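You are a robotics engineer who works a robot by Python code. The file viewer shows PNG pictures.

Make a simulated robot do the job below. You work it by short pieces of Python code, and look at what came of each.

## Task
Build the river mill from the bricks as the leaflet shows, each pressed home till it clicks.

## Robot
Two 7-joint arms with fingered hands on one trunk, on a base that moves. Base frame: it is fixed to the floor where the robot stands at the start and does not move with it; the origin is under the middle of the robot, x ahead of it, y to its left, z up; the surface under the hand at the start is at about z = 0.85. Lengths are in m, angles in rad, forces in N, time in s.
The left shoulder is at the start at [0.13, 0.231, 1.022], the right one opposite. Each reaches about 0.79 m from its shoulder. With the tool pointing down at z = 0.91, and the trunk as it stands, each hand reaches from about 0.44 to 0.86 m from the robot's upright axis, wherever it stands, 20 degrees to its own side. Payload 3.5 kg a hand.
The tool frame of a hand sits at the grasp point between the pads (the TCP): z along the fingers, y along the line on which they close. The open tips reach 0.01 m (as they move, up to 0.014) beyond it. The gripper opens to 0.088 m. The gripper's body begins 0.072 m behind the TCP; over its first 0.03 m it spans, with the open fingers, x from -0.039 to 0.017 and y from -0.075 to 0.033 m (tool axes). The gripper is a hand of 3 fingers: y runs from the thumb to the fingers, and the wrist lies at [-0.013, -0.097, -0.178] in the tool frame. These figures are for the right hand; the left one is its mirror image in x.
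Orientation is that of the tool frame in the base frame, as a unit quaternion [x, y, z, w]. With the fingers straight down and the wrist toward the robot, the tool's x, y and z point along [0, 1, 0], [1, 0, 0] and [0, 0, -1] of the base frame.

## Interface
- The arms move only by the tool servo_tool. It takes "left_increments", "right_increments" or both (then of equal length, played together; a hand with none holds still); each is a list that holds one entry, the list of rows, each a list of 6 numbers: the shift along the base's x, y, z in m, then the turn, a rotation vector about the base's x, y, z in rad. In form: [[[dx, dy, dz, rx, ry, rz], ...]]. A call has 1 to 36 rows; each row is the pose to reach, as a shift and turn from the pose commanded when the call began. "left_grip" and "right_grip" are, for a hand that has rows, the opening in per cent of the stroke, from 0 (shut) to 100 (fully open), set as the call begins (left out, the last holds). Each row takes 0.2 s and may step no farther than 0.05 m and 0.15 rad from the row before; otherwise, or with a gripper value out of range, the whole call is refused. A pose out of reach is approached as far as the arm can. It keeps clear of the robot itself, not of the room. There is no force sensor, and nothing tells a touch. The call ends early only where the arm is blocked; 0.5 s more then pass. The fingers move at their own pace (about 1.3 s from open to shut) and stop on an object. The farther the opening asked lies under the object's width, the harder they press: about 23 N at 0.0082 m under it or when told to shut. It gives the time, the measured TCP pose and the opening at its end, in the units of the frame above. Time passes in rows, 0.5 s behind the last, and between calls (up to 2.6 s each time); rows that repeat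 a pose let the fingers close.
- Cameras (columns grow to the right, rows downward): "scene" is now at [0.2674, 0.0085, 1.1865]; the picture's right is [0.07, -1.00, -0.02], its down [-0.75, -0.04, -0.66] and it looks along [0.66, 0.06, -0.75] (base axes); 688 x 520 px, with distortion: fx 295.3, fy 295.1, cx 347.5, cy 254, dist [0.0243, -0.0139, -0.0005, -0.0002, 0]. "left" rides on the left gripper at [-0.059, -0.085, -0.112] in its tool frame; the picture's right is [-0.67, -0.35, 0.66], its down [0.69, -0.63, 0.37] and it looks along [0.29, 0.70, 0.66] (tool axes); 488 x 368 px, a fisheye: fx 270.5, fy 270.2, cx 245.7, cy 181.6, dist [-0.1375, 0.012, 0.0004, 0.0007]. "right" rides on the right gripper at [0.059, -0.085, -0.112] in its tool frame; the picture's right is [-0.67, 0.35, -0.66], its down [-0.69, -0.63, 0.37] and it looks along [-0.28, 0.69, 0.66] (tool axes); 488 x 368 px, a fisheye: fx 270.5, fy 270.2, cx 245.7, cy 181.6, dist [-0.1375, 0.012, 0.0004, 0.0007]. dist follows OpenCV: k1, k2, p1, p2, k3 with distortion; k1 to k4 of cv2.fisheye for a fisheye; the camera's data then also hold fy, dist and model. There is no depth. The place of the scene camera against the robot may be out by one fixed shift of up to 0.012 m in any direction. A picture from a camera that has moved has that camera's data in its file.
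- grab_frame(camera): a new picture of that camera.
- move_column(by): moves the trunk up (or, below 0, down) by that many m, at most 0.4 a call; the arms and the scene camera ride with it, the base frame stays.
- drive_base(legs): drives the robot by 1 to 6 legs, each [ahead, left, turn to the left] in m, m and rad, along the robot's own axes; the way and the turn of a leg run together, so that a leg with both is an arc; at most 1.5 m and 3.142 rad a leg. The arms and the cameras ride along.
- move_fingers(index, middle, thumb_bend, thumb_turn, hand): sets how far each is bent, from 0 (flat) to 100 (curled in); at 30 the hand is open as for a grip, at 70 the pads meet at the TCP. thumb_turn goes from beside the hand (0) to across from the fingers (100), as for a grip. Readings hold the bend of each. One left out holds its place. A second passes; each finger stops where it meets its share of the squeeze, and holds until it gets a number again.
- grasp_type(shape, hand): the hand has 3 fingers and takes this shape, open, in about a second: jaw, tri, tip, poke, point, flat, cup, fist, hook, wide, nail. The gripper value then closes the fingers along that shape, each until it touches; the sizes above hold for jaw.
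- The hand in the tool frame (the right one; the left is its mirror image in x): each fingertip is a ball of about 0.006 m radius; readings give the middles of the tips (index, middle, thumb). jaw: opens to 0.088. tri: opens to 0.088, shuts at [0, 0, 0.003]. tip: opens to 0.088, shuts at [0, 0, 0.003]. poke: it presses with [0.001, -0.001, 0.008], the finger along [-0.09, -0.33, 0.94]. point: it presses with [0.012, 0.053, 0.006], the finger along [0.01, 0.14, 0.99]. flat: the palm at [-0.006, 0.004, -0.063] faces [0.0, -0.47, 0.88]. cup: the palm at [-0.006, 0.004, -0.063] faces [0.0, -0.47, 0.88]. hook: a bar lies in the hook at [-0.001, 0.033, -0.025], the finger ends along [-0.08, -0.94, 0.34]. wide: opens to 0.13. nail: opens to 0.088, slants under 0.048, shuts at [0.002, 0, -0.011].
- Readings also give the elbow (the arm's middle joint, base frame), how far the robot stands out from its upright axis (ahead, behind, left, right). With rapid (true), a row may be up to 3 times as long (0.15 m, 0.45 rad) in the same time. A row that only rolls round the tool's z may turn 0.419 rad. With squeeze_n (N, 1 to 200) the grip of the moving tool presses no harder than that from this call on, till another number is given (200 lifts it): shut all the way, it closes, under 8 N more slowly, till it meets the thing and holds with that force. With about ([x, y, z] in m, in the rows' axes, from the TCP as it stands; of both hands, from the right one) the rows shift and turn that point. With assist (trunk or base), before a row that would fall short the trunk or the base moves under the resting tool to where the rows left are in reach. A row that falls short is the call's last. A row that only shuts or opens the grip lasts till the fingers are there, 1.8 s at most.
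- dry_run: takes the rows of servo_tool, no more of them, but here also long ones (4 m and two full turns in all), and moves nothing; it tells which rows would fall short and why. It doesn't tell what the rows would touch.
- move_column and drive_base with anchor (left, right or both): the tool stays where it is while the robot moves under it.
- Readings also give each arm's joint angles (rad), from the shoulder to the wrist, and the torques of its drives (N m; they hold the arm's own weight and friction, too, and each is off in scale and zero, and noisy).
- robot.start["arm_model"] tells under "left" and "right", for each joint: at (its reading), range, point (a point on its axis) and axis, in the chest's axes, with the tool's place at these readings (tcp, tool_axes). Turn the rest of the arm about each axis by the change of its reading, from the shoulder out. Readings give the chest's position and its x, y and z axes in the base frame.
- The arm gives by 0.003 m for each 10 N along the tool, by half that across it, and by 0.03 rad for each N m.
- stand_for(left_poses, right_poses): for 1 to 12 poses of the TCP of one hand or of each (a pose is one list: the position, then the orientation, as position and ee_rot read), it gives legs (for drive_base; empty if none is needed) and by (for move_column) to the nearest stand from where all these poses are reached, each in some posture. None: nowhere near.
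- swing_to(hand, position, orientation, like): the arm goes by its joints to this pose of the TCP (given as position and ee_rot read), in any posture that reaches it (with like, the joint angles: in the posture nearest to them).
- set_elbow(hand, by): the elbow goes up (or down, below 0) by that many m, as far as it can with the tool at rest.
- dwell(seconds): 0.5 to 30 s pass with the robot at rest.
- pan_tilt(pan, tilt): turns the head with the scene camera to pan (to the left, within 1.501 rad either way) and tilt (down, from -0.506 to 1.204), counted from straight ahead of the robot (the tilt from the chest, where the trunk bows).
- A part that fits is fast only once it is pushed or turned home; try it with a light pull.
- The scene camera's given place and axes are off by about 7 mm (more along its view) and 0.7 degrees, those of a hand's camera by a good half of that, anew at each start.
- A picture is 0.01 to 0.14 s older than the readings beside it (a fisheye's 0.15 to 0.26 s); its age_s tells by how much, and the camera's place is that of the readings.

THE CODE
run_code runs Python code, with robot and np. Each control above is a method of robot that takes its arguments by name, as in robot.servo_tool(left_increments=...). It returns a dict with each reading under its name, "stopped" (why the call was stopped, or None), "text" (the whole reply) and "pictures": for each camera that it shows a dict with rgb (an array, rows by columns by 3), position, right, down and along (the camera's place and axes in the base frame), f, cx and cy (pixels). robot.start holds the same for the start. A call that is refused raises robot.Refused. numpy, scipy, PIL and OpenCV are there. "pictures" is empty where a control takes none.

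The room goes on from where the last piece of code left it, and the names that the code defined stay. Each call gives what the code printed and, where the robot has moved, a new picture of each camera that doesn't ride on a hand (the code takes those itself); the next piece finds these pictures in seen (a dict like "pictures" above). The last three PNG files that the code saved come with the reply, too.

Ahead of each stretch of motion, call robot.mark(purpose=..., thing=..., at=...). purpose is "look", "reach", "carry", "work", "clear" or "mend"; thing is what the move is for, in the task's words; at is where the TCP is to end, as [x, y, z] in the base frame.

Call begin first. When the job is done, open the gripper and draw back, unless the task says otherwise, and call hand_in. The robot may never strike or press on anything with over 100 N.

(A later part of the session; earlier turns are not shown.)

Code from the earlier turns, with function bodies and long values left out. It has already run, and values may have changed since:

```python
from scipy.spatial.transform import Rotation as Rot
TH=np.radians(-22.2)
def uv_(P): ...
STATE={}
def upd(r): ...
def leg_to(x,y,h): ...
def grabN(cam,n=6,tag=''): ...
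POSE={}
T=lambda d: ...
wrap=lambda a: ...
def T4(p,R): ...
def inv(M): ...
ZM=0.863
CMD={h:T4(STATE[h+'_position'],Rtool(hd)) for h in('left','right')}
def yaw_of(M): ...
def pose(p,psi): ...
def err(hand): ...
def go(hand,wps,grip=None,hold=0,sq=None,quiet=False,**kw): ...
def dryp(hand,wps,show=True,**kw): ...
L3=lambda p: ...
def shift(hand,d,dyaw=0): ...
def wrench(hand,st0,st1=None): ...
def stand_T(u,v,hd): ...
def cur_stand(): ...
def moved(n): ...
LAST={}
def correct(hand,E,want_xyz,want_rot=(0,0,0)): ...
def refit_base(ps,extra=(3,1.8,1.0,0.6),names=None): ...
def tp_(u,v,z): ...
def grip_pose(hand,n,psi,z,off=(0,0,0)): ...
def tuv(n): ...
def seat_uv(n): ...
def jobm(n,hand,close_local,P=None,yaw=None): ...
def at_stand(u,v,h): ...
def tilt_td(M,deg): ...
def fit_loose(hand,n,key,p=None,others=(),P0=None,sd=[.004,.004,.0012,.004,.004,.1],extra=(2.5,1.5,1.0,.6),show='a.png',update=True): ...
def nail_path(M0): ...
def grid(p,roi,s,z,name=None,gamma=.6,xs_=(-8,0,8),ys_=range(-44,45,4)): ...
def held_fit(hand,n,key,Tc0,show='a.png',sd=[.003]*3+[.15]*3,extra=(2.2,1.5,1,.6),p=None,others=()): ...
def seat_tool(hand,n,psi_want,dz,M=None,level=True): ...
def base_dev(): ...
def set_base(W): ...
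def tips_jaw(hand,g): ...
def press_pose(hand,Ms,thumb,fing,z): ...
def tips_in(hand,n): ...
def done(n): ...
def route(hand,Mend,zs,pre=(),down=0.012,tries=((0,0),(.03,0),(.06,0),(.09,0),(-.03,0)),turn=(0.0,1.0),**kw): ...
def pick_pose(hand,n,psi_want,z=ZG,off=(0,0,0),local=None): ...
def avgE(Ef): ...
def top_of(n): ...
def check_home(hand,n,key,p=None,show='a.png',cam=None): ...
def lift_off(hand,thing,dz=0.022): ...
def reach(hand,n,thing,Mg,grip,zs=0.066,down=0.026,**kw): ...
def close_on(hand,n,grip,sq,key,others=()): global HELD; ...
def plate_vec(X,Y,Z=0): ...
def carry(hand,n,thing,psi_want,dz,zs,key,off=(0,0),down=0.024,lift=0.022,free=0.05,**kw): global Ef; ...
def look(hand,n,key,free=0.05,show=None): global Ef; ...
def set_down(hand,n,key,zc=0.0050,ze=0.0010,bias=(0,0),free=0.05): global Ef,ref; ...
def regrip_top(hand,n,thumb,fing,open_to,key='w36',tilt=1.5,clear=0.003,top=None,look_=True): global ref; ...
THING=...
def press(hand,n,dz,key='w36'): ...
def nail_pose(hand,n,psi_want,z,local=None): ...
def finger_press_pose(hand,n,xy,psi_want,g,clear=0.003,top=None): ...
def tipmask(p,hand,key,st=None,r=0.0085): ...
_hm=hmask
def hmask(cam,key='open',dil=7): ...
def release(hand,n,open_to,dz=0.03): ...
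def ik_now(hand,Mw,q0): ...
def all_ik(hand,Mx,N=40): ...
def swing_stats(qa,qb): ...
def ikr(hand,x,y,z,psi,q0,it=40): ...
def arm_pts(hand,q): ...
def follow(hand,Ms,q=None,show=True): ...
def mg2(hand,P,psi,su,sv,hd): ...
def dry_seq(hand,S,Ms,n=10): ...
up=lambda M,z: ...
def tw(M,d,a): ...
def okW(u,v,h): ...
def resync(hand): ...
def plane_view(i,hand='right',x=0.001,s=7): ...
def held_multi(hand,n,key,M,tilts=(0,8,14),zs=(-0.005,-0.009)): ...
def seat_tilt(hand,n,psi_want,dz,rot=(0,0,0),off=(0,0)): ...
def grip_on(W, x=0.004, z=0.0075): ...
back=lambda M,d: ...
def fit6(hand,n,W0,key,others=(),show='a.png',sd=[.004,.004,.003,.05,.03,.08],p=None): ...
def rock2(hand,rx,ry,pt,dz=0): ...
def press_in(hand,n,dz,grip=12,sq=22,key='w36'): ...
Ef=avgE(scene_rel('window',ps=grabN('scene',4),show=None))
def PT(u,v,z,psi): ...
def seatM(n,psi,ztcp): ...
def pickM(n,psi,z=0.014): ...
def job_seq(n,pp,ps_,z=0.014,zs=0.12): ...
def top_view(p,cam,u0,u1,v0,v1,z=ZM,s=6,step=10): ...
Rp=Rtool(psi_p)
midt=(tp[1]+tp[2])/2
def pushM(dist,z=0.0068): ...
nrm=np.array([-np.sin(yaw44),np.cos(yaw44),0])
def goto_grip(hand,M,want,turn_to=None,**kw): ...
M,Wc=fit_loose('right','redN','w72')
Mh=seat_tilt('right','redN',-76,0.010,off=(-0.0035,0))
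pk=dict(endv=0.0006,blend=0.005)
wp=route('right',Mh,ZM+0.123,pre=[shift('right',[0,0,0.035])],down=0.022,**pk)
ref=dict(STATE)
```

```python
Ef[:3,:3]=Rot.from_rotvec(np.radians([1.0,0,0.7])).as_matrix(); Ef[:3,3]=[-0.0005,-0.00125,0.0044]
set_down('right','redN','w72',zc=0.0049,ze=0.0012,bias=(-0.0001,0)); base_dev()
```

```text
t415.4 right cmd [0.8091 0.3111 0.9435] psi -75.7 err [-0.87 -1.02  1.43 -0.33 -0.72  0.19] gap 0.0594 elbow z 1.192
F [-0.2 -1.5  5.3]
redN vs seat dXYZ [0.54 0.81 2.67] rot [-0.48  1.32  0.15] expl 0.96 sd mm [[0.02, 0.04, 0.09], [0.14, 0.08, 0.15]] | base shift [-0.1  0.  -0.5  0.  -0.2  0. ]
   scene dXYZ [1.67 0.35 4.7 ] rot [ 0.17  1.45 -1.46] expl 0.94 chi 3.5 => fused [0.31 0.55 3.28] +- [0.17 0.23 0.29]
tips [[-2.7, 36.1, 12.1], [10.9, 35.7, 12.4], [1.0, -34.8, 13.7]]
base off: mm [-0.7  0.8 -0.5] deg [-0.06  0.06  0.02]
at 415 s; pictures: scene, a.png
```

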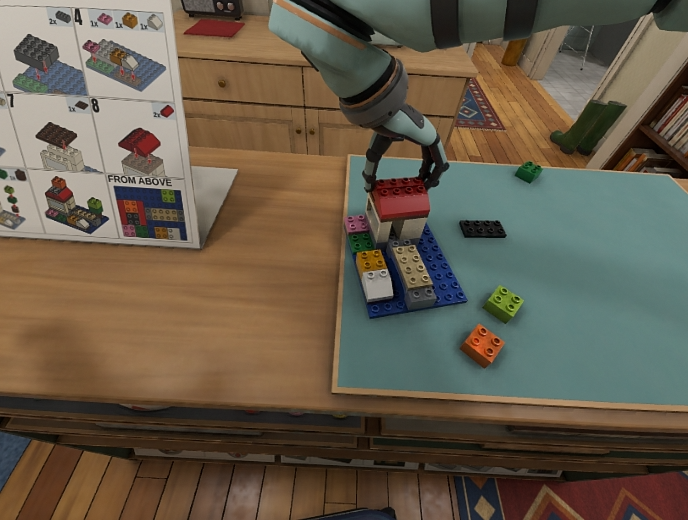

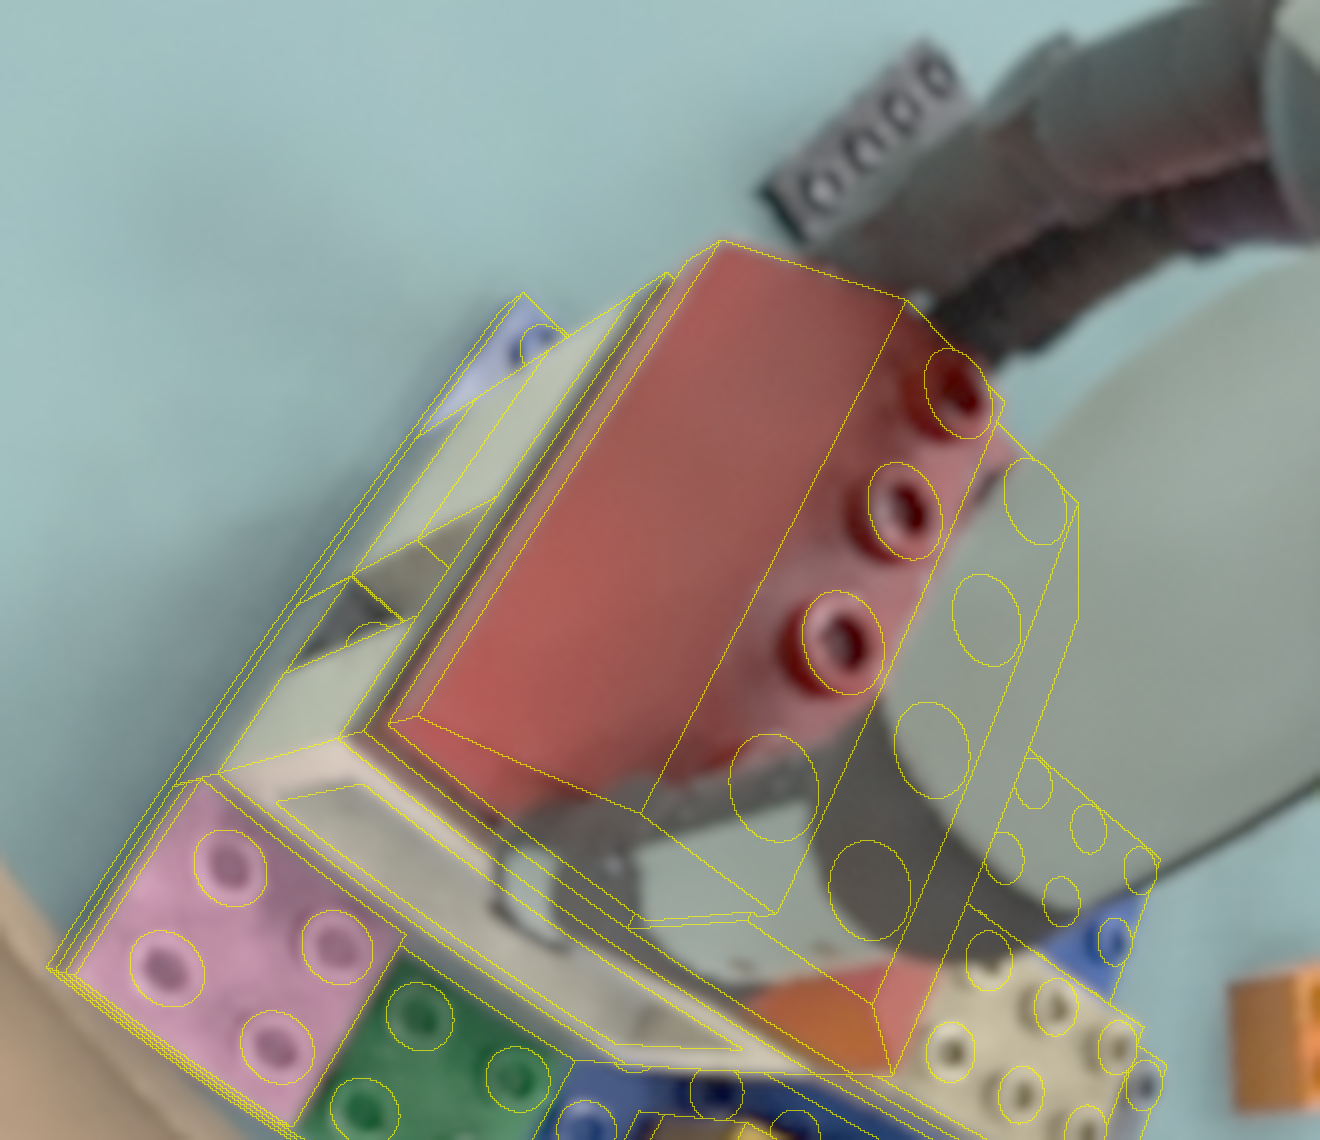

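```python
robot.mark(purpose='work',thing=THING['redN']+' (press home)',at=L3(CMD['right'][:3,3]-[0,0,0.003]))
d=plate_vec(0,-0.0003)
M1=shift('right',d+[0,0,-0.003]); M2=rock2('right',0,-1.5,[0,0,0.003],0.012); M2[:3,3]+=d
go('right',[M1,M2],grip=50,sq=22,v=0.003,endv=0.0007,acc=0.0015,blend=0.0005); print('F',wrench('right',ref).round(1))
z=check_home('right','redN','w72'); print(tips_in('right','redN')); base_dev(); check_home('right','redN','w72',cam='scene',show='b.png')
```

```text
t416.8 right cmd [0.8092 0.3114 0.9315] psi -75.7 err [-1.7  -1.1   8.43 -0.23 -1.07 -0.06] gap 0.0543 elbow z 1.1891
F [ 1.9 -1.7 25.7]
redN [right] corner gaps mm [ 0.5   1.46  0.96 -0.  ] mean 0.73 expl 0.96 (other start: 0.88, 0.96)
[[-4.0, 35.2, 7.4], [11.0, 36.3, 6.3], [0.8, -34.0, 9.7]]
base off: mm [-0.7 -0.6  0.2] deg [-0.09 -0.01 -0.11]
redN [scene] corner gaps mm [ 0.49  1.4   0.8  -0.1 ] mean 0.65 expl 0.96 (other start: 0.77, 0.96)
at 417 s; pictures: scene, a.png, b.png
```

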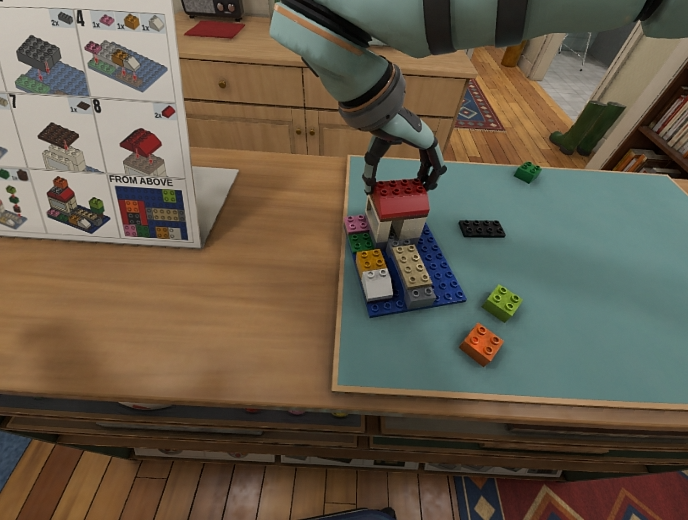

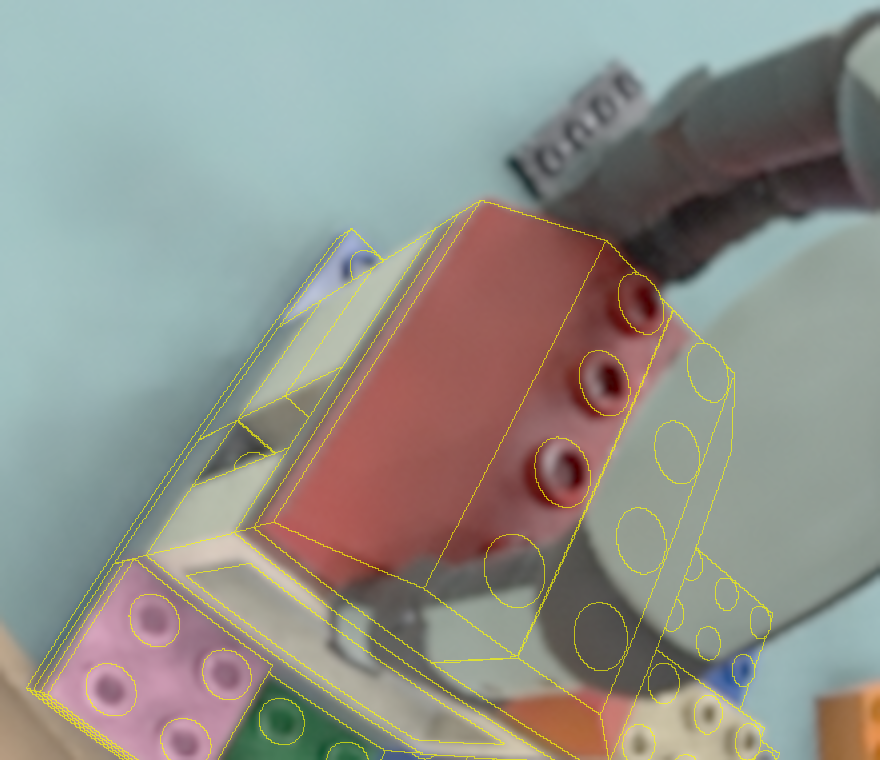

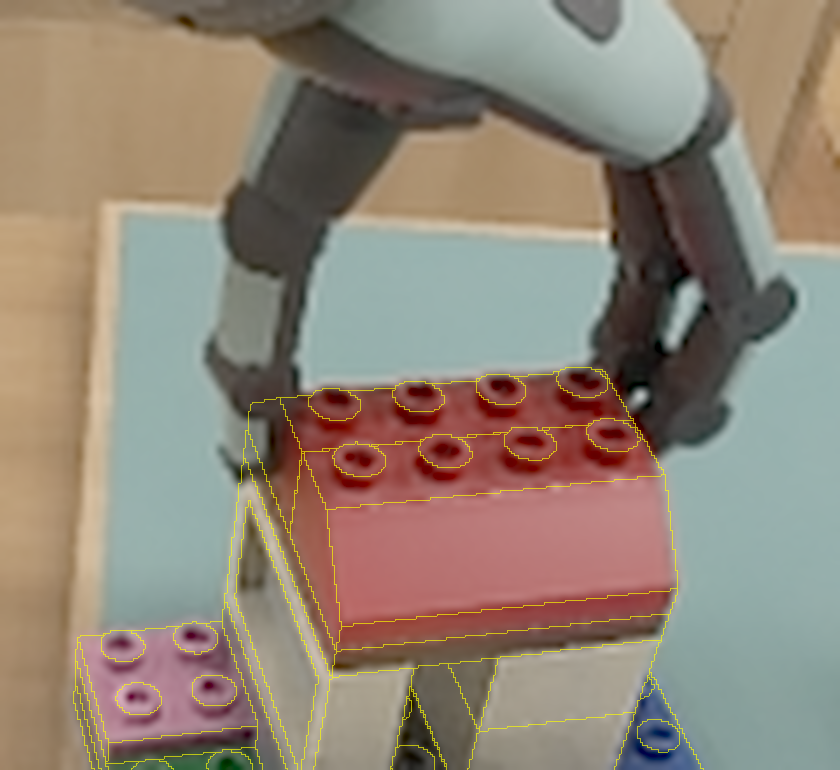

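```python
go('right',[rock2('right',1.5,-1.0,[0,0.010,0.004],0.0018)],v=0.002,w=0.02,endv=0.0008,acc=0.002); print('F',wrench('right',ref).round(1))
z=check_home('right','redN','w72'); print(tips_in('right','redN')); base_dev(); check_home('right','redN','w72',cam='scene',show='b.png')
```

```text
t417.5 right cmd [0.8093 0.3115 0.9294] psi -75.6 err [-1.07 -0.9   8.19 -0.06 -1.04 -0.31] gap 0.053 elbow z 1.1904
F [ 1.2 -1.1 27.5]
redN [right] corner gaps mm [0.35 0.37 0.16 0.13] mean 0.25 expl 0.96 (other start: 0.41, 0.96)
[[-3.8, 35.2, 6.7], [11.2, 36.2, 5.9], [0.8, -34.0, 7.6]]
base off: mm [ 0.7 -0.9 -0. ] deg [ 0.1  -0.05 -0.09]
redN [scene] corner gaps mm [ 1.27  1.11 -0.04  0.13] mean 0.62 expl 0.97 (other start: 0.40, 0.96)
at 418 s; pictures: scene, a.png, b.png
```

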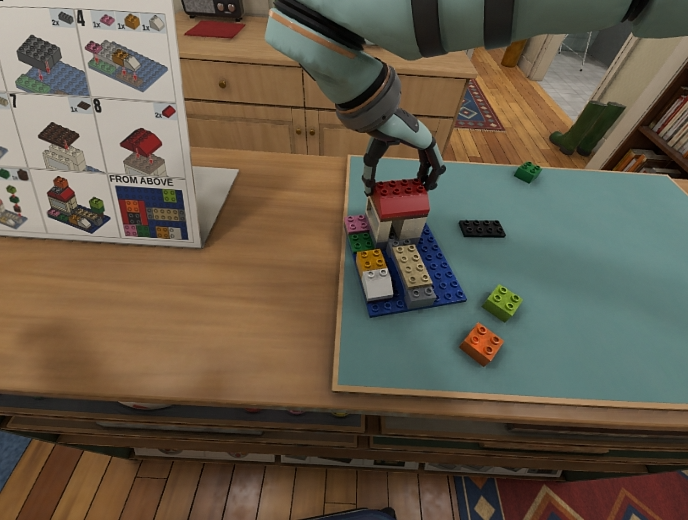

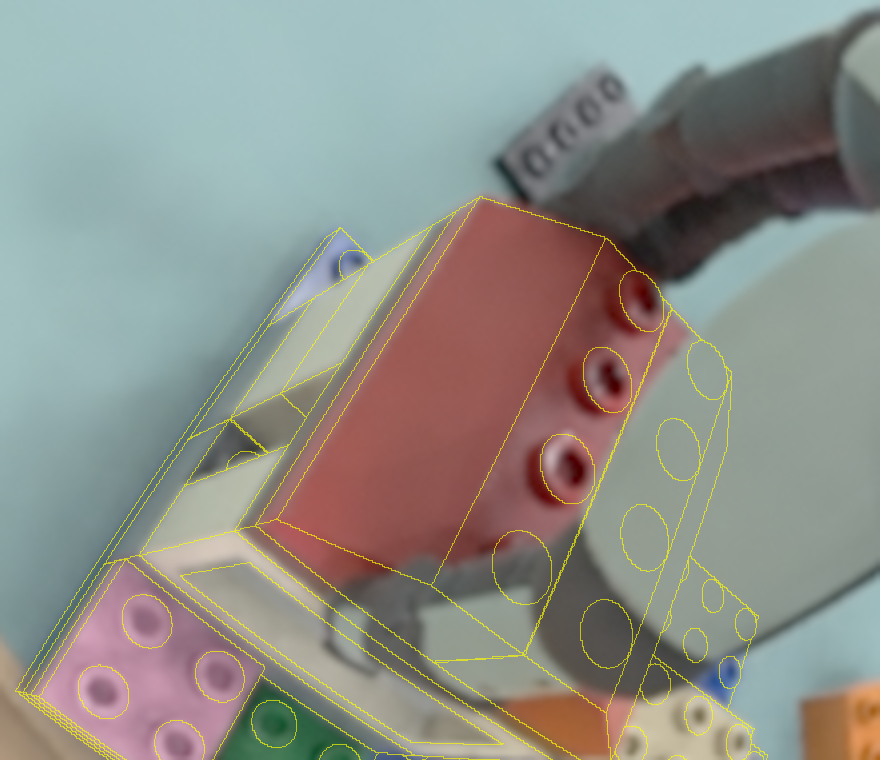

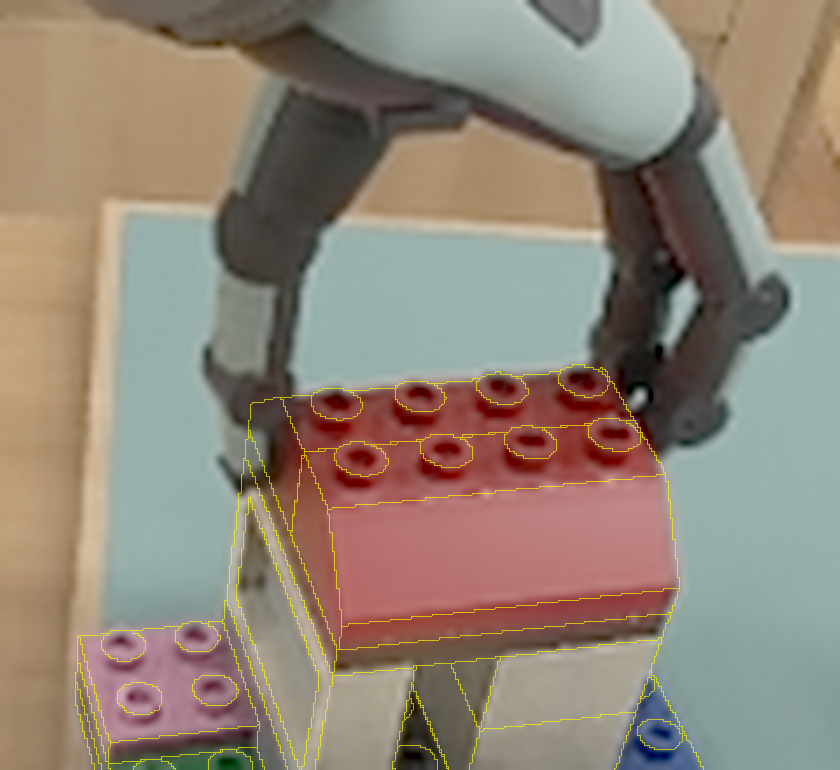

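```python
go('right',[rock2('right',0,-1.0,[0,0,0.004],0.0016)],v=0.002,w=0.02,endv=0.001,acc=0.002,quiet=True); print('F',wrench('right',ref).round(1))
z=check_home('right','redN','w72',show=None)
release('right','redN',86,dz=0.042); z=check_home('right','redN','w72'); z2=check_home('right','redN','w72',cam='scene',show='b.png'); base_dev()
```

```text
F [ 0.9 -1.9 27. ]
redN [right] corner gaps mm [ 0.15 -0.17  0.02  0.34] mean 0.08 expl 0.97 (other start: 2.77, 0.96)
redN [right] corner gaps mm [-0.25  0.11 -0.05 -0.41] mean -0.15 expl 0.97 (other start: 0.04, 0.97)
redN [scene] corner gaps mm [-0.47 -0.14  0.05 -0.27] mean -0.21 expl 0.98 (other start: -0.28, 0.98)
base off: mm [-0.5  0.3 -1.1] deg [-0.13 -0.19  0.26]
at 420 s; pictures: scene, a.png, b.png
```

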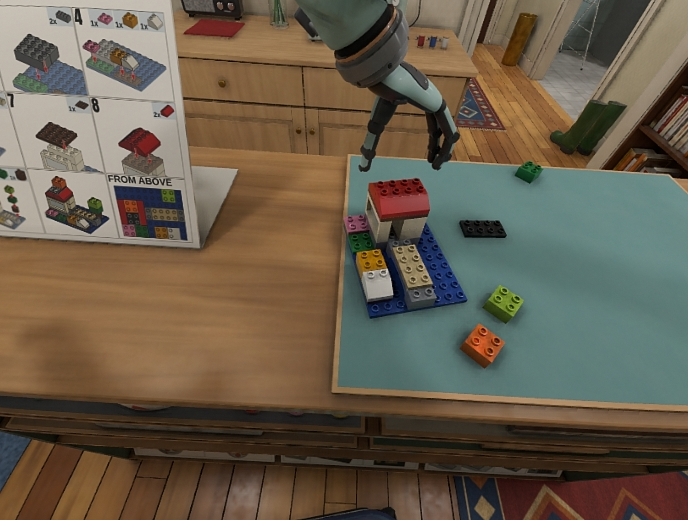

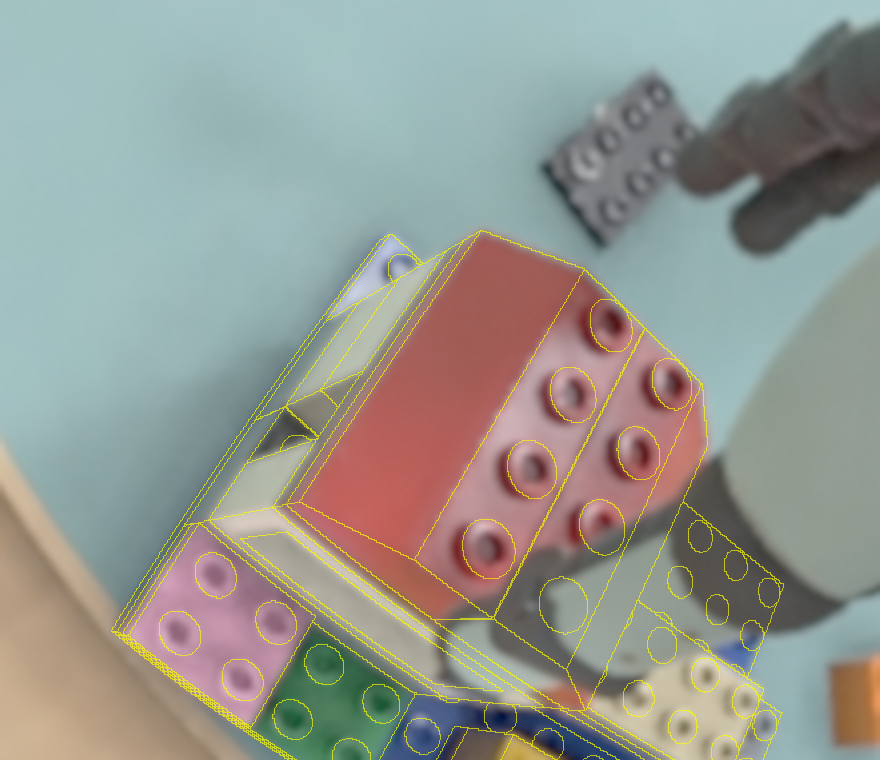

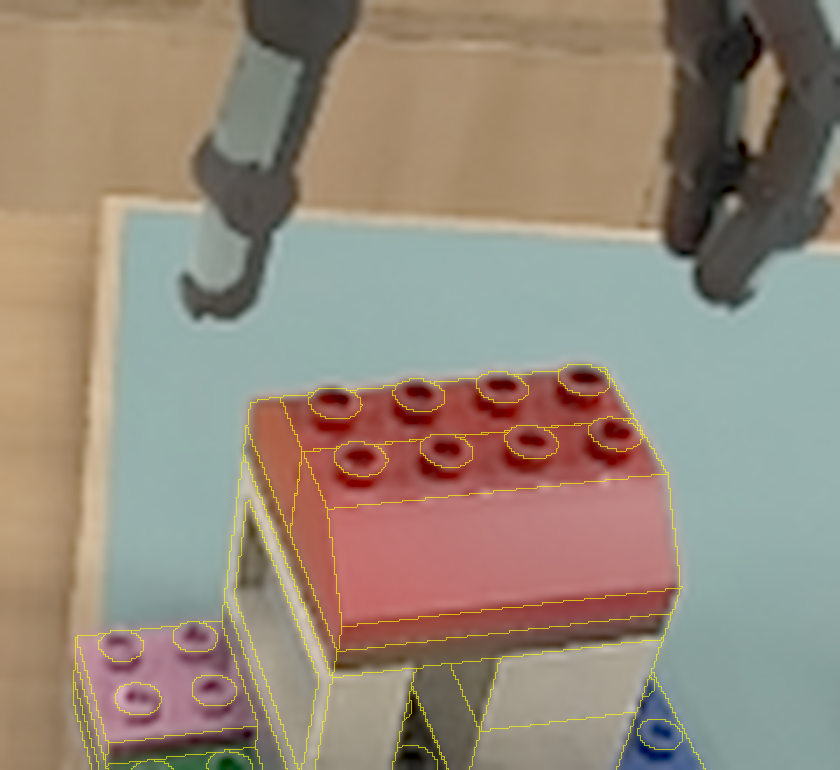

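```python
set_base(LAST['Tb_world']); done('redN')
print({n:(tuv(n)[0].round(3),round(tuv(n)[1])) for n in POSE if n!='base'})
Msb=seatM('black',14,0.006); Msb[:3,3]+=plate_vec(0,0.018)
J={'black':[PT(.645,.48,.06,-8),PT(.645,.48,.01,-8),PT(.63,.25,.01,-12),PT(.61,.066,.01,-16),PT(.605,.008,.025,-4),PT(.605,.008,.005,-4),PT(.605,.008,.05,-4),PT(.62,.3,.12,5),up(Msb,.02),Msb,up(Msb,-.005)],
 'bpressY':[up(seatM('black',-76,.02),.02),seatM('black',-76,.0)],
 'orange':job_seq('orange',-42,14,zs=.14),'orangeY':job_seq('orange',-42,-76,zs=.14),'round':job_seq('round',-71,14,zs=.07),'roundY':job_seq('round',-71,-76,zs=.07),
 'green':job_seq('green22',-47,14,zs=.08),'greenY':job_seq('green22',-47,-76,zs=.08),'lime':job_seq('lime',-42,14,zs=.09),'limeY':job_seq('lime',-42,-76,zs=.09)}
for s in ((.05,.62,10),(.06,.56,0),(.06,.53,0),(.05,.52,4),(.06,.50,4),(.04,.48,4),(.05,.48,8),(.04,.46,12),(.06,.44,0)):
    print(s,'fails:',[k for k,v in J.items() if 'every' not in dry_seq('right',stand_T(*s),v)])
```

```text
done: ['greenP', 'brownP', 'greyA', 'greyB', 'pink', 'yellow', 'white', 'arch', 'tan', 'creamB', 'creamA', 'window', 'brown44', 'redF', 'redN']
{'black': (array([0.642, 0.442]), -87), 'orange': (array([0.449, 0.495]), -42), 'lime': (array([0.505, 0.455]), -42), 'green22': (array([0.794, 0.32 ]), -47), 'round': (array([0.455, 0.046]), -71)}
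(0.05, 0.62, 10) fails: ['black', 'orange', 'orangeY', 'round', 'lime', 'limeY']
(0.06, 0.56, 0) fails: ['black', 'round']
(0.06, 0.53, 0) fails: ['black', 'bpressY', 'round']
(0.05, 0.52, 4) fails: ['black', 'round']
(0.06, 0.5, 4) fails: ['black', 'bpressY', 'round']
(0.04, 0.48, 4) fails: ['bpressY', 'orangeY']
(0.05, 0.48, 8) fails: ['black', 'round']
(0.04, 0.46, 12) fails: ['round', 'roundY']
(0.06, 0.44, 0) fails: ['bpressY', 'orangeY', 'round', 'roundY']
at 420 s; pictures: scene
```

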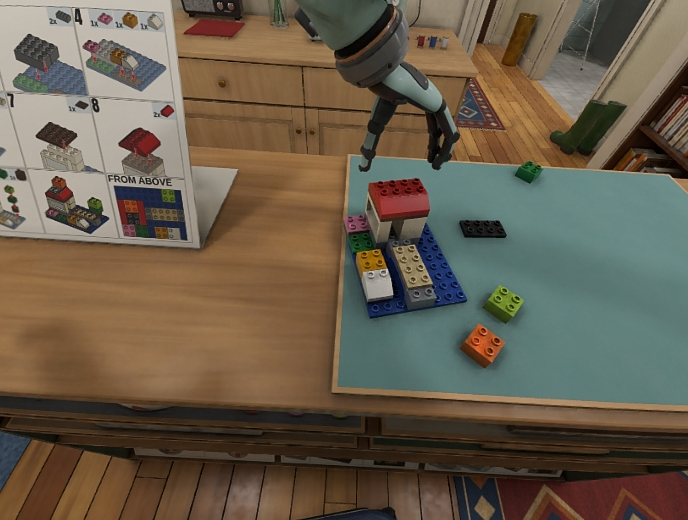

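```python
import inspect
p=grabN('scene',4)
from PIL import Image
Image.fromarray(np.clip(p['rgb'],0,255).astype(np.uint8)).resize((1376,1040),Image.LANCZOS).save('s.png')
q=grabN('right',3); Image.fromarray(np.clip(q['rgb'],0,255).astype(np.uint8)).resize((976,736),Image.LANCZOS).save('r.png')
print({k:v for k,v in STATE.items() if k not in('pictures','text')})
```

```text
{'stopped': None, 't': 419.8, 'left_position': [0.7777, 0.7787, 0.9992], 'left_ee_rot': [0.517, 0.856, -0.001, 0.0], 'left_finger_gap': 0.0428, 'left_shape': 'jaw', 'left_bend': [50.0, 51.0, 51.0, 100.0], 'left_fingertips': [[-0.0047, 0.0274, 0.0022], [0.0096, 0.0271, 0.0037], [0.0006, -0.029, 0.0027]], 'left_joint angles': [2.66, 1.813, -1.806, 2.379, 2.265, -2.173, 2.426], 'left_joint torques': [5.71, -4.22, 4.42, -2.36, -0.25, -0.23, 0.05], 'left_elbow': [0.574, 1.0075, 1.1398], 'right_position': [0.8085, 0.3105, 0.9767], 'right_ee_rot': [0.997, -0.071, -0.019, 0.001], 'right_finger_gap': 0.076, 'right_shape': 'jaw', 'right_bend': [36.0, 36.0, 36.0, 98.0], 'right_fingertips': [[0.0051, 0.0433, 0.0032], [-0.009, 0.044, 0.0032], [0.0002, -0.0456, 0.0027]], 'right_joint angles': [2.548, 0.702, -1.998, 1.421, -2.042, 2.335, -1.567], 'right_joint torques': [16.02, 3.82, 5.28, -3.13, -0.28, 0.12, 0.02], 'right_elbow': [0.5904, 0.2329, 1.2111], 'trunk travel left (down, up)': [-0.101, 0.354], 'robot x, y, heading': [0.2808, 0.556, -0.211], 'stands out': [0.64, 0.258, 0.575, 0.322], 'chest position': [0.3525, 0.5391, 1.0122], 'chest axes': [[0.9254, -0.1967, -0.324], [0.2076, 0.9782, -0.001], [0.3171, -0.0663, 0.9461]], 'head pan, tilt': [-0.148, 0.552], 'arm_model': {'left': {'at': [2.29301, 1.47201, -0.96342, 1.67237, 2.52724, -2.35358, 1.63241], 'range': [[-1.15192, 2.96706], [-0.40143, 2.56563], [-2.56563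, 2.56563], [0.03491, 2.51327], [-2.86234, 2.86234], [-2.86234, 2.86234], [-3.00197, 3.00197]], 'point': [[0.037, 0.1726, -0.0035], [0.0518, 0.2302, 0.0282], [0.0779, 0.3029, 0.0751], [0.1443, 0.4557, 0.2074], [0.1675, 0.417, 0.292], [0.198, 0.2891, 0.4352], [0.2438, 0.2891, 0.4047]], 'axis': [[0.0013, -0.9552, -0.2959], [-0.664, -0.2221, 0.714], [-0.2892, -0.8043, -0.5191], [0.9388, -0.1322, -0.3182], [-0.157, 0.6578, -0.7366], [-0.8959, 0.0525, -0.4412], [-0.8317, -0.0004, 0.5552]], 'slides': [False, False, False, False, False, False, False], 'tcp': [0.3482, 0.2765, 0.2993], 'tool_axes': [[-0.0008, 1.0, -0.0004], [0.9439, 0.0009, 0.3301], [0.3301, -0.0001, -0.9439]]}, 'right': {'at': [2.54452, 1.23604, -1.22278, 1.99962, -2.10731, 2.14239, -2.53422], 'range': [[-1.15192, 2.96706], [-0.40143, 2.56563], [-2.56563, 2.56563], [0.03491, 2.51327], [-2.86234, 2.86234], [-2.86234, 2.86234], [-3.00197, 3.00197]], 'point': [[0.037, -0.1734, -0.0036], [0.0481, -0.23, 0.0311], [0.0779, -0.2865, 0.0951], [0.1517, -0.3958, 0.262], [0.1612, -0.3147, 0.3125], [0.1594, -0.1274, 0.3644], [0.2052, -0.1274, 0.3338]], 'axis': [[-0.0011, -0.9554, 0.2952], [0.8291, -0.1659, -0.5339], [0.3307, -0.6245, 0.7076], [-0.9332, -0.1043, 0.344], [-0.0093, 0.9636, 0.2672], [0.1409, 0.7113, -0.6886], [0.8315, 0.0006, -0.5556]], 'slides': [False, False, False, False, False, False, False], 'tcp': [0.3095, -0.1146, 0.2285], 'tool_axes': [[-0.0006, 1.0, 0.0003], [0.9441, 0.0005, 0.3297], [0.3297, 0.0005, -0.9441]]}}, "right joints allow a turn about the tool's z of": [1.047, -2.094], "left joints allow a turn about the tool's z of": [1.92, -0.349]}
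at 420 s; pictures: s.png, r.png
```

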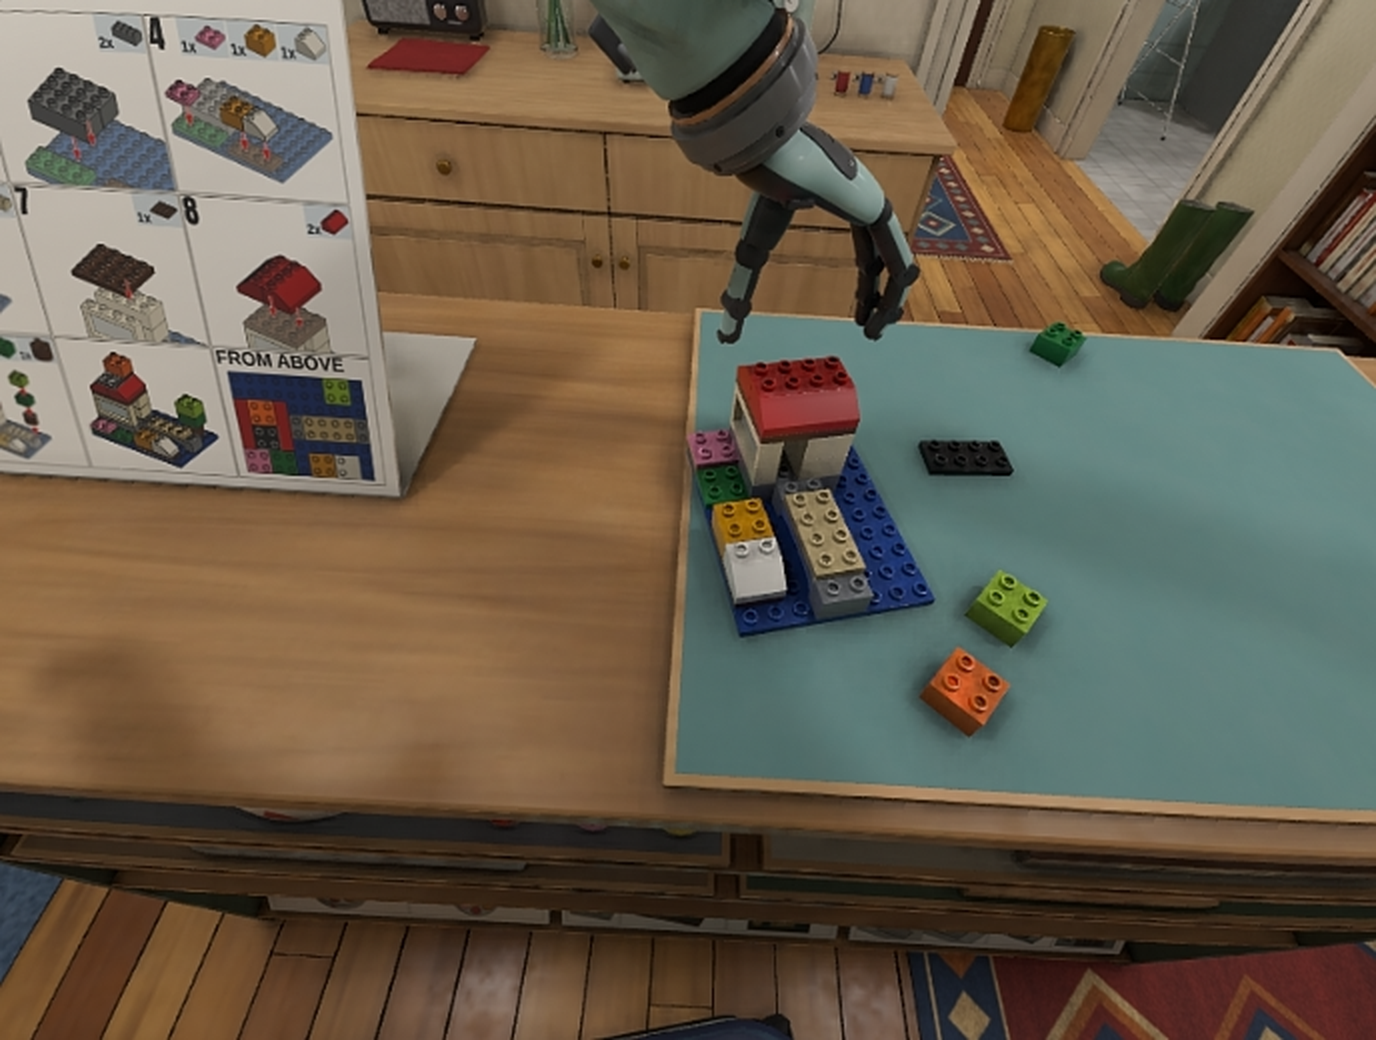

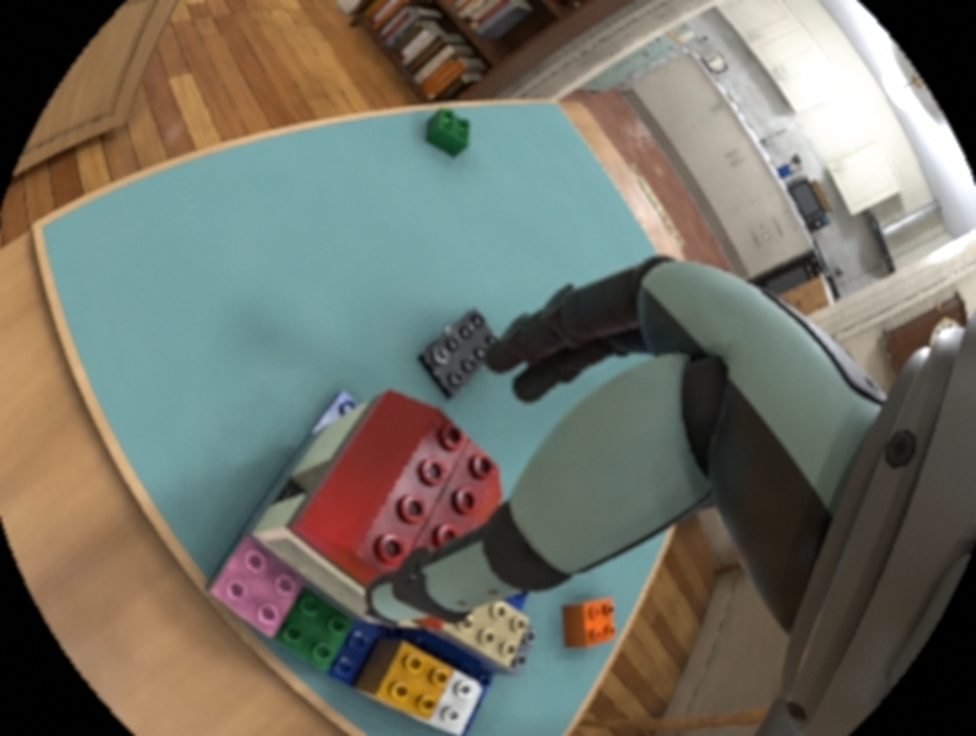

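```python
print(Rp.round(3),midt,nrm, np.degrees(yaw_of(T4([0,0,0],Rp))-TH))
for k,v in J.items(): print(k,[(uv_(M[:3,3])[0].round(3).tolist(),round(float(np.degrees(wrap(yaw_of(M)-TH))))) for M in v][:8])
for S in [(.04,.48,4),(.04,.47,6),(.04,.46,6),(.04,.48,8)]:
    Sn=stand_T(*S)
    for ps_ in (-8,23,15):
        Ms=[PT(.642,.49,.06,ps_),PT(.642,.485,.009,ps_),PT(.642,.3,.009,ps_),PT(.65,.065,.009,ps_),PT(.65,.01,.03,ps_-10),PT(.65,.01,.005,3)]
        print(S,ps_,dry_seq('right',Sn,Ms))
```

```text
[[ 0.293  0.956  0.   ]
 [ 0.956 -0.293  0.   ]
 [ 0.     0.    -1.   ]] [-0.0046 -0.0006  0.0027] [0.4591 0.8884 0.    ] 5.136403156594997
black [([0.645, 0.48, 0.919], -8), ([0.645, 0.48, 0.869], -8), ([0.63, 0.25, 0.869], -12), ([0.61, 0.066, 0.869], -16), ([0.605, 0.008, 0.884], -4), ([0.605, 0.008, 0.864], -4), ([0.605, 0.008, 0.909], -4), ([0.62, 0.3, 0.979], 5)]
bpressY [([0.618, 0.589, 0.988], -76), ([0.618, 0.589, 0.948], -76)]
orange [([0.449, 0.495, 0.999], -42), ([0.449, 0.495, 0.873], -42), ([0.449, 0.495, 0.999], -42), ([0.622, 0.573, 0.994], 14), ([0.622, 0.573, 0.957], 14), ([0.622, 0.573, 0.994], 14)]
orangeY [([0.449, 0.495, 0.999], -42), ([0.449, 0.495, 0.873], -42), ([0.449, 0.495, 0.999], -42), ([0.622, 0.573, 0.994], -76), ([0.622, 0.573, 0.957], -76), ([0.622, 0.573, 0.994], -76)]
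round [([0.455, 0.046, 0.929], -71), ([0.455, 0.046, 0.873], -71), ([0.455, 0.046, 0.929], -71), ([0.537, 0.519, 0.904], 14), ([0.537, 0.519, 0.867], 14), ([0.537, 0.519, 0.904], 14)]
roundY [([0.455, 0.046, 0.929], -71), ([0.455, 0.046, 0.873], -71), ([0.455, 0.046, 0.929], -71), ([0.537, 0.519, 0.904], -76), ([0.537, 0.519, 0.867], -76), ([0.537, 0.519, 0.904], -76)]
green [([0.794, 0.32, 0.939], -47), ([0.794, 0.32, 0.873], -47), ([0.794, 0.32, 0.939], -47), ([0.537, 0.519, 0.923], 14), ([0.537, 0.519, 0.886], 14), ([0.537, 0.519, 0.923], 14)]
greenY [([0.794, 0.32, 0.939], -47), ([0.794, 0.32, 0.873], -47), ([0.794, 0.32, 0.939], -47), ([0.537, 0.519, 0.923], -76), ([0.537, 0.519, 0.886], -76), ([0.537, 0.519, 0.923], -76)]
lime [([0.505, 0.455, 0.949], -42), ([0.505, 0.455, 0.873], -42), ([0.505, 0.455, 0.949], -42), ([0.537, 0.519, 0.943], 14), ([0.537, 0.519, 0.906], 14), ([0.537, 0.519, 0.943], 14)]
limeY [([0.505, 0.455, 0.949], -42), ([0.505, 0.455, 0.873], -42), ([0.505, 0.455, 0.949], -42), ([0.537, 0.519, 0.943], -76), ([0.537, 0.519, 0.906], -76), ([0.537, 0.519, 0.943], -76)]
(0.04, 0.48, 4) -8 right hand would fall short: row 27, 28, 29 (row 27: joint 7 at its end (1 is at the shoulder); short by 0.005 m and 0.07 rad; another posture of the arm reaches the last pose; with assist the robot l
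(0.04, 0.48, 4) 23 right hand would fall short: row 24, 25, 26, 27, 28, 29, 30, 31, 32 (row 24: joint 7 at its end (1 is at the shoulder); short by 0.007 m and 0.0 rad; another posture of the arm reaches the last pose; 
(0.04, 0.48, 4) 15 right hand would fall short: row 25, 26, 27, 28, 29, 30 (row 25: joint 7 at its end (1 is at the shoulder); short by 0.036 m and 0.0 rad; another posture of the arm reaches the last pose; with assist 
(0.04, 0.47, 6) -8 right hand would fall short: row 27, 28 (row 27: joint 7 at its end (1 is at the shoulder); short by 0.005 m and 0.087 rad; another posture of the arm reaches the last pose; with assist the robot look
(0.04, 0.47, 6) 23 right hand would fall short: row 24, 25, 26, 27, 28, 29, 30, 31 (row 24: joint 7 at its end (1 is at the shoulder); short by 0.036 m and 0.0 rad; another posture of the arm reaches the last pose; with
(0.04, 0.47, 6) 15 right hand would fall short: row 24, 25, 26, 27, 28, 29 (row 24: joint 7 at its end (1 is at the shoulder); short by 0.025 m and 0.0 rad; another posture of the arm reaches the last pose; with assist 
(0.04, 0.46, 6) -8 right hand would fall short: row 27, 28 (row 27: joint 7 at its end (1 is at the shoulder); short by 0.003 m and 0.052 rad; another posture of the arm reaches the last pose; with assist the robot look
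(0.04, 0.46, 6) 23 right hand would fall short: row 24, 25, 26, 27, 28, 29, 30, 31 (row 24: joint 7 at its end (1 is at the shoulder); short by 0.026 m and 0.0 rad; another posture of the arm reaches the last pose; with
(0.04, 0.46, 6) 15 right hand would fall short: row 24, 25, 26, 27, 28, 29 (row 24: joint 7 at its end (1 is at the shoulder); short by 0.016 m and 0.0 rad; another posture of the arm reaches the last pose; with assist 
(0.04, 0.48, 8) -8 right hand would fall short: row 26, 27, 28 (row 26: joint 7 at its end (1 is at the shoulder); short by 0.006 m and 0.087 rad; another posture of the arm reaches the last pose; with assist the robot 
(0.04, 0.48, 8) 23 right hand would fall short: row 23, 24, 25, 26, 27, 28, 29, 30, 31 (row 23: joint 7 at its end (1 is at the shoulder); short by 0.009 m and 0.0 rad; another posture of the arm reaches the last pose; 
(0.04, 0.48, 8) 15 right hand would fall short: row 24, 25, 26, 27, 28, 29 (row 24: joint 7 at its end (1 is at the shoulder); short by 0.042 m and 0.0 rad; another posture of the arm reaches the last pose; with assist
at 420 s; pictures: scene
```

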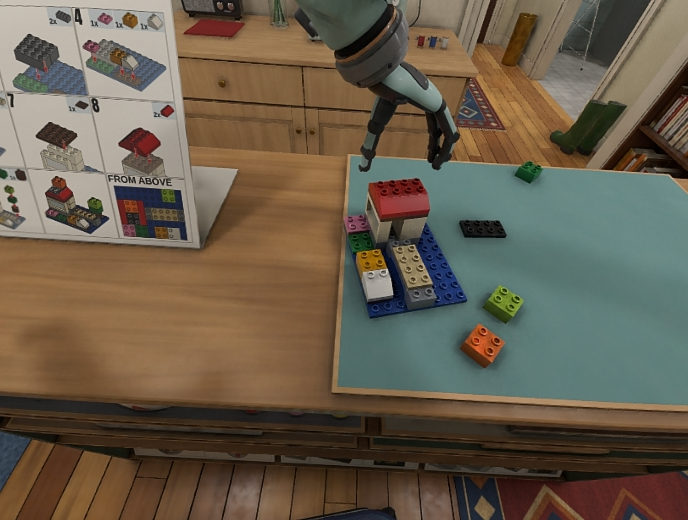

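```python
hand='right'; n='black'
Mh=PT(.640,.488,.040,-8)
wp=[pose(CMD[hand][:3,3]+[0,0,.022],T(-72)),PT(.638,.53,.132,-45),PT(.640,.492,.105,-20),PT(.640,.488,.07,-10),Mh]
t=dryp(hand,wp,endv=.002)
Sn=stand_T(.04,.48,4)
print(dry_seq(hand,Sn,[up(Mh,.05),Mh]))
if 'every' in t:
    robot.mark(purpose='reach',thing=THING[n],at=L3(PT(.640,.482,.01,-8)[:3,3]))
    go(hand,wp,grip=12,sq=200,endv=.002)
    print(STATE['right_bend'],STATE['right_fingertips'])
```

```text
14 rows: every row is in reach
every row is in reach
t423.5 right cmd [0.7769 0.21   0.8988] psi -8.0 err [-1.44 -0.11 -0.23  0.36  0.07 -0.05] gap 0.0097 elbow z 1.1514
[65.0, 65.0, 66.0, 100.0] [[0.0058, 0.0115, 0.003], [-0.0087, 0.0115, 0.0034], [-0.0004, -0.0123, 0.0026]]
at 424 s; pictures: scene
```

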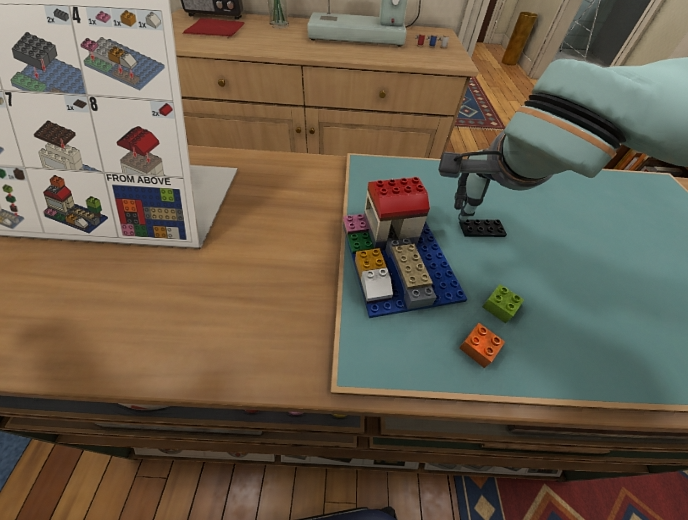

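```python
S0=cur_stand(); leg=leg_to(Sn[0,3],Sn[1,3],np.arctan2(Sn[1,0],Sn[0,0])); print(np.round(leg,3))
pb=grabN('scene',4); P_before,_=refit_base(pb)
r=upd(robot.drive_base(legs=[leg],anchor='right')); print(r['stopped'],r['text'][:400])
CMD['left']=cur_stand()@inv(S0)@CMD['left']
print(uv_(cur_stand()[:3,3])[0,:2],round(np.degrees(STATE['robot x, y, heading'][2]-TH),2),[err(h).round(1) for h in CMD])
print(STATE['right_joint angles'],STATE['head pan, tilt'],STATE['chest position'])
```

```text
[-0.027 -0.139 -0.107]
base moved [-0.46 -0.41 -0.03 -0.08  0.05 -0.14] expl 0.96
None t: 427.1
left_position: [0.7356, 0.5965, 0.9981]
left_ee_rot: [0.561, 0.828, -0.002, 0.0]
left_finger_gap: 0.0428
left_shape: jaw
left_bend: [50.0, 51.0, 51.0, 100.0]
left_fingertips: [[-0.0047, 0.0274, 0.0022], [0.0096, 0.0271, 0.0037], [0.0006, -0.029, 0.0027]]
left_joint angles: [2.663, 1.815, -1.805, 2.379, 2.271, -2.176, 2.428]
left_joint torques: [5.37, -4.23, 4.39, -2.42, -0.29, -0.16, 0.03
[0.0442 0.4755] 4.38 [array([-0.5,  1. , -1.9, -0.2,  0.1, -0.3]), array([-0.2, -1.3, -0. ,  0.2,  0.1, -0.2])]
[2.325, 0.782, -1.772, 1.745, -2.231, 1.511, -1.852] [-0.148, 0.552] [0.2891, 0.4045, 1.0101]
at 427 s; pictures: scene
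```

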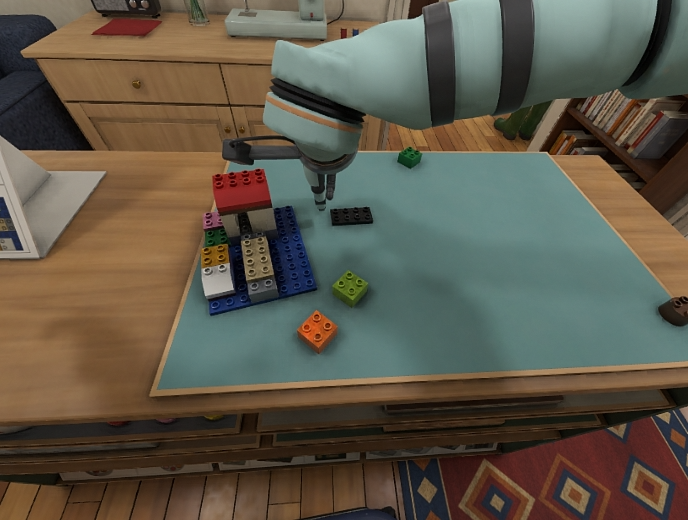

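```python
resync('left'); resync('right')
ps=grabN('scene',6); Pn,f=refit_base(ps); print(uv_(Pn[:3])[0],np.degrees(Pn[3]-TH), 'was',uv_(POSE['base'][:3])[0],np.degrees(POSE['base'][3]-TH))
M,Wc=fit_loose(hand,'black','w36',update=False)
# board's right edge in the scene picture
im=top_view(ps,'scene',.50,.74,-.02,.10,s=4); Image.fromarray(np.clip(im,0,255).astype(np.uint8)).save('b.png')
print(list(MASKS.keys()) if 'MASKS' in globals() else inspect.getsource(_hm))
```

```text
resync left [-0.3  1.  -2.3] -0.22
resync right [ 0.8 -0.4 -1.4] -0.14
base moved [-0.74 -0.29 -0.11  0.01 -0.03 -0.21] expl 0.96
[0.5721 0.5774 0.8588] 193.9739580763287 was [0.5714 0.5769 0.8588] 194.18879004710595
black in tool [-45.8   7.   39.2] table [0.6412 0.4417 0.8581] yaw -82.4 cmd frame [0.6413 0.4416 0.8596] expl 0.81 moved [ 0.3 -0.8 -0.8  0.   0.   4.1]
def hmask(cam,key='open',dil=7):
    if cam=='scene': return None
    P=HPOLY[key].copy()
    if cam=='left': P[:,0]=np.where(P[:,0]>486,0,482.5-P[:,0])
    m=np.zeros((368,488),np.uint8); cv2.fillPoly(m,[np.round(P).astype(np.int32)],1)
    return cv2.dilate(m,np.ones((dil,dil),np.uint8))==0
at 427 s; pictures: a.png, b.png
```

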